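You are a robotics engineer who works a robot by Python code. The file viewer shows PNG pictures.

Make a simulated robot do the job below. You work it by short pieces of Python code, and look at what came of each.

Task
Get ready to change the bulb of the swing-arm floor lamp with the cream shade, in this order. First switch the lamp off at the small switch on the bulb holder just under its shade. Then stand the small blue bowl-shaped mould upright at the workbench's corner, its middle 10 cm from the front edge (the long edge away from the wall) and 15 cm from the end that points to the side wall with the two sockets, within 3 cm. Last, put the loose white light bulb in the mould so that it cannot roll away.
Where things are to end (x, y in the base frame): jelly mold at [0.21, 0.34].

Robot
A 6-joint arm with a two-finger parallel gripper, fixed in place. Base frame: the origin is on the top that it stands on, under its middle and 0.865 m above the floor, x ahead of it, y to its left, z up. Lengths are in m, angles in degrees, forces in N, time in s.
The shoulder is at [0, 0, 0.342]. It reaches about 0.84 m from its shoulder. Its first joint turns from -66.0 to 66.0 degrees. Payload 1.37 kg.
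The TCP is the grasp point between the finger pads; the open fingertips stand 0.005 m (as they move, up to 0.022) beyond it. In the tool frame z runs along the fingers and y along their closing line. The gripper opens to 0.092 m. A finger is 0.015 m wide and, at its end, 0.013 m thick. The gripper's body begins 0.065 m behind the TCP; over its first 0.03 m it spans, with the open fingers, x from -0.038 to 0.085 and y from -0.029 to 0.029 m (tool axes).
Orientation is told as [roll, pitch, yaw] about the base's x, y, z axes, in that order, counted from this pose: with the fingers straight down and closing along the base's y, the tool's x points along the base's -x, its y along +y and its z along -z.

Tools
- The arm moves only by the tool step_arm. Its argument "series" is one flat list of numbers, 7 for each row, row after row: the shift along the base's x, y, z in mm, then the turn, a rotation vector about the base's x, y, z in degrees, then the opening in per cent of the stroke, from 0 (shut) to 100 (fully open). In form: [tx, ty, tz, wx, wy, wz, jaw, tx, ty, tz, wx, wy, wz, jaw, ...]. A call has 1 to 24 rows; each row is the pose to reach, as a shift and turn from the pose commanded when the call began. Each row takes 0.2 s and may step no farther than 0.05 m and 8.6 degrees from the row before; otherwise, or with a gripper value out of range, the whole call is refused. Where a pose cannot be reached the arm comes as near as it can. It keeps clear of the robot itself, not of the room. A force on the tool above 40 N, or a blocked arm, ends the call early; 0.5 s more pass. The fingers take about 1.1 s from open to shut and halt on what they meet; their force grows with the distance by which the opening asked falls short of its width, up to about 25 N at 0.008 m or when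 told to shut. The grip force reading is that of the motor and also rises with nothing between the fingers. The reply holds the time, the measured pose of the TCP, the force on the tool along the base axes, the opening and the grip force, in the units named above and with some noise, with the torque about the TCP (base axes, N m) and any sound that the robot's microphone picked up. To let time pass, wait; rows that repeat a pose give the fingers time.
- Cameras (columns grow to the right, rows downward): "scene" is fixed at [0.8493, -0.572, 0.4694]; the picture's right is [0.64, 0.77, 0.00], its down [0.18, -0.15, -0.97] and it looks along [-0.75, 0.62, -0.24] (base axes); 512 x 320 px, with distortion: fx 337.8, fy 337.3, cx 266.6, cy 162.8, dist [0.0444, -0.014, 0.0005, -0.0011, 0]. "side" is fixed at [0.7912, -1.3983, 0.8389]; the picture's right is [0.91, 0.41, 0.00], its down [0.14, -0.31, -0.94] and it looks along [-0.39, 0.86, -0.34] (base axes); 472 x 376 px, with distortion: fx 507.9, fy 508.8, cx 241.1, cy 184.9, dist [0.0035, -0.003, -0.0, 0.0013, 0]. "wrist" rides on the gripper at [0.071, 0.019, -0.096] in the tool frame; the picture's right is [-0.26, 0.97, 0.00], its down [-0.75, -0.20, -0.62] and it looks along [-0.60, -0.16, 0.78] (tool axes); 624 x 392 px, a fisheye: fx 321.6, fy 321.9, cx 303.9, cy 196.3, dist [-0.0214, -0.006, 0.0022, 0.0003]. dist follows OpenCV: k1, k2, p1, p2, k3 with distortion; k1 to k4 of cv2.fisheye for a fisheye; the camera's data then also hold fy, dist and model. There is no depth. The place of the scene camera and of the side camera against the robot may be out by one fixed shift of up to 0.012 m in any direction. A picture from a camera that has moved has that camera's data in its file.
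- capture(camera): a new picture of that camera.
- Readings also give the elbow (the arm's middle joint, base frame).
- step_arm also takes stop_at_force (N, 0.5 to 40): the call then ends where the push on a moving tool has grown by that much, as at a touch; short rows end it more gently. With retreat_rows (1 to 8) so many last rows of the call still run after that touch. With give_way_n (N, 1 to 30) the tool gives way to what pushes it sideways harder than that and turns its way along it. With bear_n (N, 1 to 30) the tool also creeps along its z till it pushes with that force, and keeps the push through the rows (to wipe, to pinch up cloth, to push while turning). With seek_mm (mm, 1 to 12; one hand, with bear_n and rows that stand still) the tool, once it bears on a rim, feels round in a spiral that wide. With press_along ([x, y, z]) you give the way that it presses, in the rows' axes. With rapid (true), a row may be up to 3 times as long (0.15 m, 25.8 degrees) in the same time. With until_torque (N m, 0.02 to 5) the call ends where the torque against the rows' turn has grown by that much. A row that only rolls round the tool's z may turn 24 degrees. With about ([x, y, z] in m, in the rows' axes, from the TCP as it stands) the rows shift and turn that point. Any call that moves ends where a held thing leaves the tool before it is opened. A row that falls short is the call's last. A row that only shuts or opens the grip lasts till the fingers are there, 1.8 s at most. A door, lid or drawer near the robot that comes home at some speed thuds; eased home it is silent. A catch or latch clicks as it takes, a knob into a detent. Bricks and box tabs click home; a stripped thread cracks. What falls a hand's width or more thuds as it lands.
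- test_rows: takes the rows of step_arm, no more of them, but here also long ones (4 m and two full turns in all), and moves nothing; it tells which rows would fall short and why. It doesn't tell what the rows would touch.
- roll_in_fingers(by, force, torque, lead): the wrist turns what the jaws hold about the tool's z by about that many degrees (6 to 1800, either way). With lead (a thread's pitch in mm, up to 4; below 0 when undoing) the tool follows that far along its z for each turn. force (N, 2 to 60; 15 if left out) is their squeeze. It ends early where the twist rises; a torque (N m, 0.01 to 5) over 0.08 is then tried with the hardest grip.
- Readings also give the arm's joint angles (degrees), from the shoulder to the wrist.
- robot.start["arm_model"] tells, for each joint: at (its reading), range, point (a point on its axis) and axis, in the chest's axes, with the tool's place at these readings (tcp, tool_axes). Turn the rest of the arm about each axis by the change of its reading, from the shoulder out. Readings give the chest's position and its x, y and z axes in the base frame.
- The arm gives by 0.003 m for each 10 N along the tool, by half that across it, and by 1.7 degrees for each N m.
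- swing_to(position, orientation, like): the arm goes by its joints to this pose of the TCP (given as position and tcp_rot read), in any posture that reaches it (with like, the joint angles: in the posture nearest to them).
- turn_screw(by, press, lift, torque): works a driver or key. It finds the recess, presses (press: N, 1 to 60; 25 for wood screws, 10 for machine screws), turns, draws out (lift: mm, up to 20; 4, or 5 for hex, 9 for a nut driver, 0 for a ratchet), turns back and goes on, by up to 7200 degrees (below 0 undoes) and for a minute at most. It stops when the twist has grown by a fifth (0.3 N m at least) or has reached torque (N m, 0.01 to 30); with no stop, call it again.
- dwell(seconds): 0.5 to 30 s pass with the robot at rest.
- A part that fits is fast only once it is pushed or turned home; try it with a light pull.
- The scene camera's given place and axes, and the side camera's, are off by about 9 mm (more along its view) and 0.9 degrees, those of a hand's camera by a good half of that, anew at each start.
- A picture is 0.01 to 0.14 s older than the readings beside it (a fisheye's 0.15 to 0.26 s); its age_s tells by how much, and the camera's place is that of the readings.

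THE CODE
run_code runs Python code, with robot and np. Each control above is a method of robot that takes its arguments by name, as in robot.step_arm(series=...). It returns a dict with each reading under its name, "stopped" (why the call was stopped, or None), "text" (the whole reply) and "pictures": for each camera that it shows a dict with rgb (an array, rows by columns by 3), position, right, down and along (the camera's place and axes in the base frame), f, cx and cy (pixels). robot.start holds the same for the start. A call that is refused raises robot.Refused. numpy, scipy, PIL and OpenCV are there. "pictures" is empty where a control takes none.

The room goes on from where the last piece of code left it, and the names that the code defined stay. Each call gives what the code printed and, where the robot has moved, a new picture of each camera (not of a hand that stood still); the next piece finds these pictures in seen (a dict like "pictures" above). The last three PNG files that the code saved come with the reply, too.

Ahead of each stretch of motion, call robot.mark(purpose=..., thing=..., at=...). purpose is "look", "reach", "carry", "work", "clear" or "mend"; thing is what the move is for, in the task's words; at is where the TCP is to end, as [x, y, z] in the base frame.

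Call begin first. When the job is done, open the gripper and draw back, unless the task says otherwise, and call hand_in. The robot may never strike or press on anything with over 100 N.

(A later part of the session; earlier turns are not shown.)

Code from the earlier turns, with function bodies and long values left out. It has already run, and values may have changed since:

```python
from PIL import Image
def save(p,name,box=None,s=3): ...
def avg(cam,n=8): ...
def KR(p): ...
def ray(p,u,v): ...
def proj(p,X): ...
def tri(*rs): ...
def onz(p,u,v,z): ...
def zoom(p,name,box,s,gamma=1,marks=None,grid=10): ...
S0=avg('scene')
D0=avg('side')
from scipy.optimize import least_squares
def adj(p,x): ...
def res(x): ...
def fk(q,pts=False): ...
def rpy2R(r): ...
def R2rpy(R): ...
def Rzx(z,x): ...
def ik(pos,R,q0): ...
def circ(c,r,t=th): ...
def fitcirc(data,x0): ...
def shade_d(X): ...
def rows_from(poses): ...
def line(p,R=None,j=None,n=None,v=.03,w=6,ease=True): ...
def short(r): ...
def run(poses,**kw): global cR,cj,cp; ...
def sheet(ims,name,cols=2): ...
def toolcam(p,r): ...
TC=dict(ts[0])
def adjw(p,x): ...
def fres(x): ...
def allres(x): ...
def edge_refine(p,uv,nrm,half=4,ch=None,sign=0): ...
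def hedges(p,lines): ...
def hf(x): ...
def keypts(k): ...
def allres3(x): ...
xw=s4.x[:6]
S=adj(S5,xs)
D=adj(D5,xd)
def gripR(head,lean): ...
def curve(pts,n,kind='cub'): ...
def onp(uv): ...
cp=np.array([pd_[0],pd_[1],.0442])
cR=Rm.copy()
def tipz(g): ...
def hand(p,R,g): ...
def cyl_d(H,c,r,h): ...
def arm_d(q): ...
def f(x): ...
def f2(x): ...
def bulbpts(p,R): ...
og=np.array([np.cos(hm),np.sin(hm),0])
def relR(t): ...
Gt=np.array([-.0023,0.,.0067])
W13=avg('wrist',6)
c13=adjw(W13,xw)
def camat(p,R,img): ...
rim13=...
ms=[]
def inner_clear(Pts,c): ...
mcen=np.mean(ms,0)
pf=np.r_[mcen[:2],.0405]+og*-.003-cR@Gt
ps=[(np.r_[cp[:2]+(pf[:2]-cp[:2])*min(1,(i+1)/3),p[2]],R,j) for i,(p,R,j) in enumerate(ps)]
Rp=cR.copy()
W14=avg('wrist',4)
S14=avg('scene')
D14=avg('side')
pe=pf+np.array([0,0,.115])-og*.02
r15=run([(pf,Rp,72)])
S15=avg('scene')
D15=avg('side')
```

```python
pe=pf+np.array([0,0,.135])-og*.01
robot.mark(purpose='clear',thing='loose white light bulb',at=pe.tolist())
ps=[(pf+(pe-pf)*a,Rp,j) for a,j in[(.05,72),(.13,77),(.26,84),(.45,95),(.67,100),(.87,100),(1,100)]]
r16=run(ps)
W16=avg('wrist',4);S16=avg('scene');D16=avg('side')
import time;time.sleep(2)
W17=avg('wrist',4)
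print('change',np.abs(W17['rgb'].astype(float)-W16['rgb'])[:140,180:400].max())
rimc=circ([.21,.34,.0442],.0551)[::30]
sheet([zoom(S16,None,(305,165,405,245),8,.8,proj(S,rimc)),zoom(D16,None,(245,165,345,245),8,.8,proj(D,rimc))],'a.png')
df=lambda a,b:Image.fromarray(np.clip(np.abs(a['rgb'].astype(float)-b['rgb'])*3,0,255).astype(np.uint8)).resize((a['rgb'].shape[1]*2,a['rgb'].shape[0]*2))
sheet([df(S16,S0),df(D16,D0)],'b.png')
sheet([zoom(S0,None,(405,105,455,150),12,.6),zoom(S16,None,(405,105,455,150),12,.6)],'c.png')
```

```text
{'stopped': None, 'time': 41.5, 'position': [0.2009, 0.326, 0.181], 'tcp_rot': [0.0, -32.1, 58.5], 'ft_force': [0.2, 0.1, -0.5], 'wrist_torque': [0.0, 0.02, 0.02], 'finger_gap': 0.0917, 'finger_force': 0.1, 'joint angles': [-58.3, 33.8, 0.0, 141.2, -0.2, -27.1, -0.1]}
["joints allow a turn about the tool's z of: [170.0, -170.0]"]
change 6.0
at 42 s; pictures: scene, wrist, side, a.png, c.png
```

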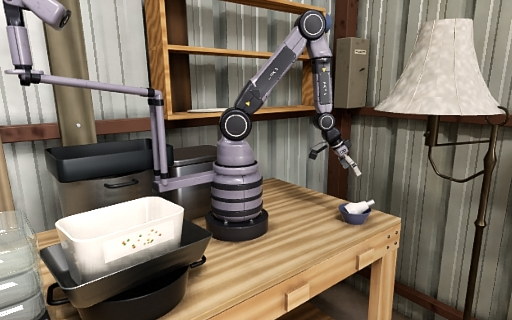

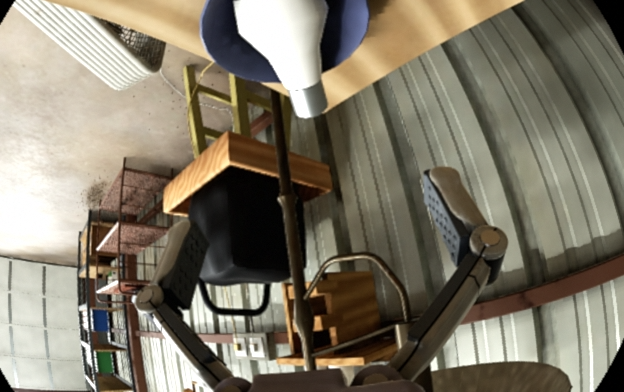

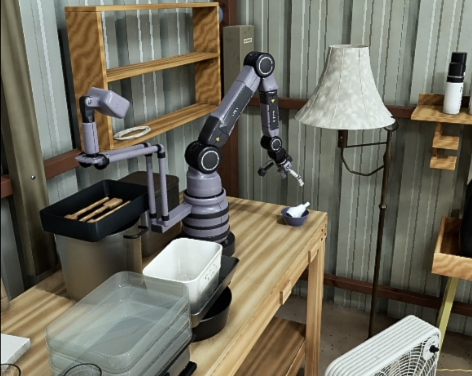

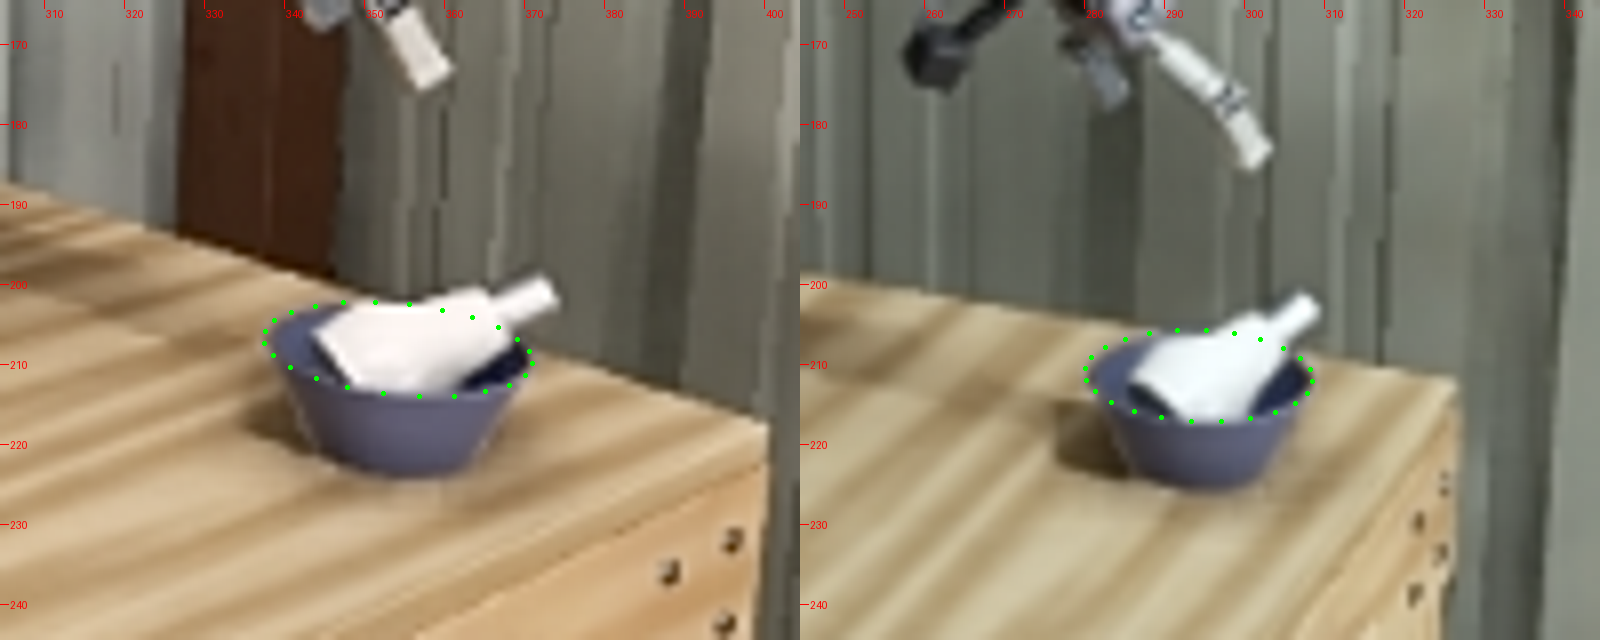

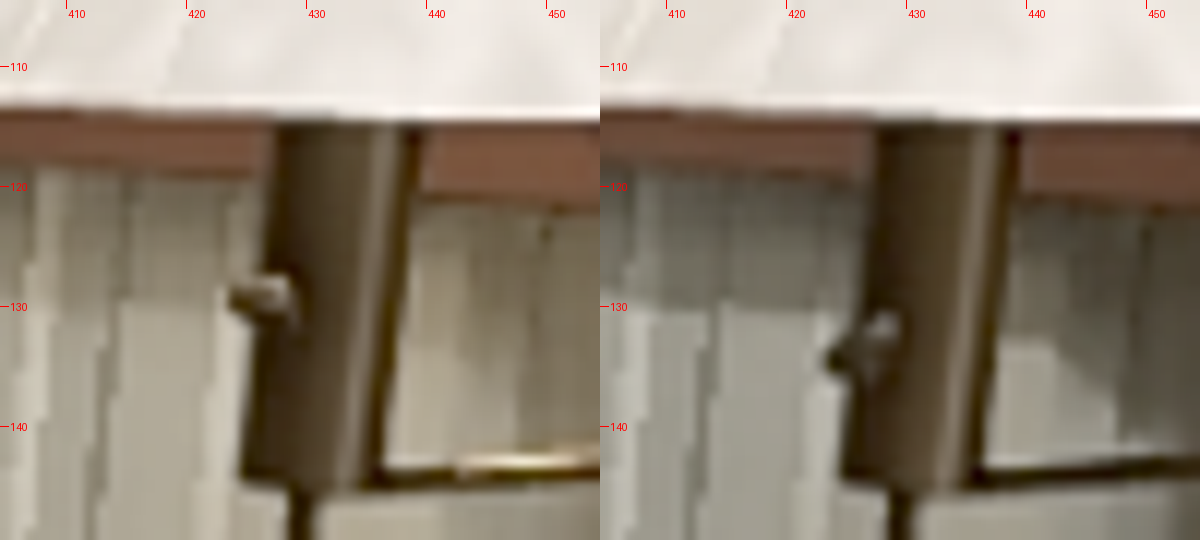

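```python
df=lambda a,b:Image.fromarray(np.clip(np.abs(a['rgb'].astype(float)-b['rgb'])*3,0,255).astype(np.uint8)).resize((int(a['rgb'].shape[1]*1.5),int(a['rgb'].shape[0]*1.5)))
sheet([df(S16,S0),df(D16,D0)],'d.png')
c16=adjw(W16,xw)
print('front',[onz(c16,*uv,0) for uv in[(104,1),(200,57)]],'end',[onz(c16,*uv,0) for uv in[(330,109),(522,2)]])
s=least_squares(lambda x:[1000*(np.hypot(*(onz(c16,*uv,.0442)[:2]-x[:2]))-.0553) for uv in [(201,30),(209,55),(235,74),(268,82),(335,65),(358,45),(369,18)]],[.209,.34]);print(s.x,s.fun)
```

```text
front [array([0.2852, 0.2319, 0.    ]), array([0.3032, 0.3344, 0.    ])] end [array([0.2898, 0.4977, 0.    ]), array([0.0405, 0.4998, 0.    ])]
[0.2126 0.348 ] [ 0.7887  1.3732  0.1309  0.0173 -0.511   0.7814  1.8297]
at 42 s; pictures: d.png
```

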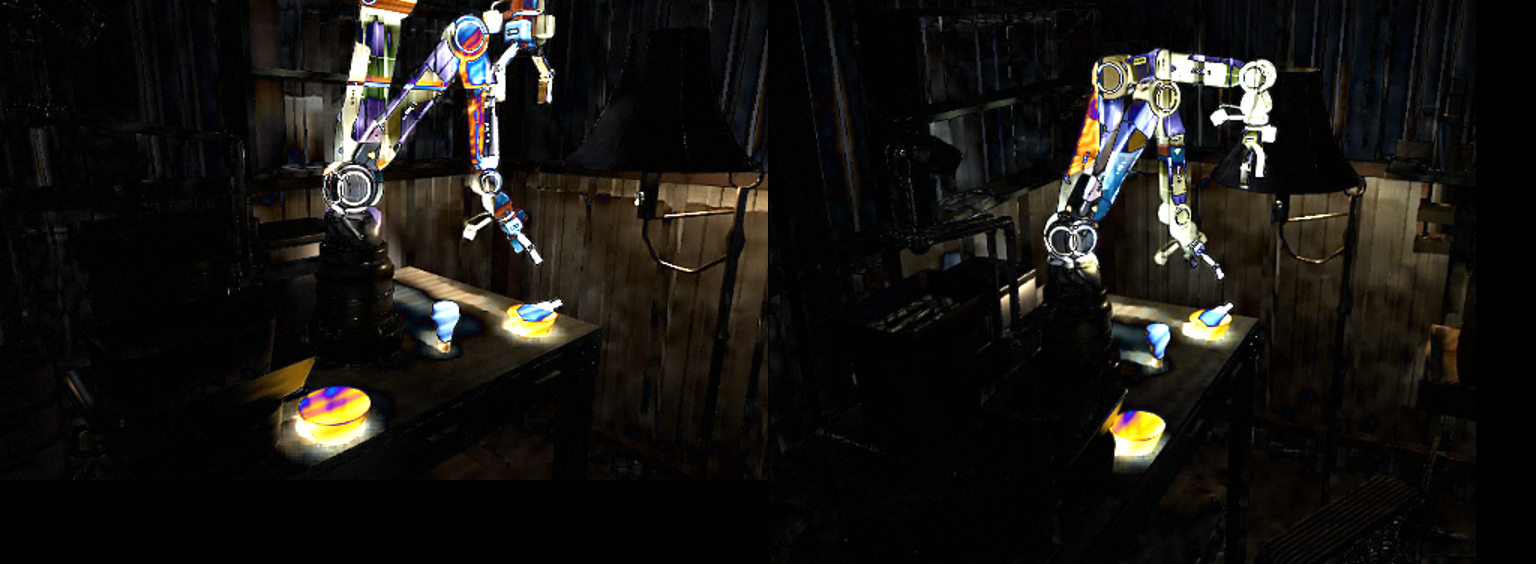

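Request:
hand_in()

```text
Handed in.
```

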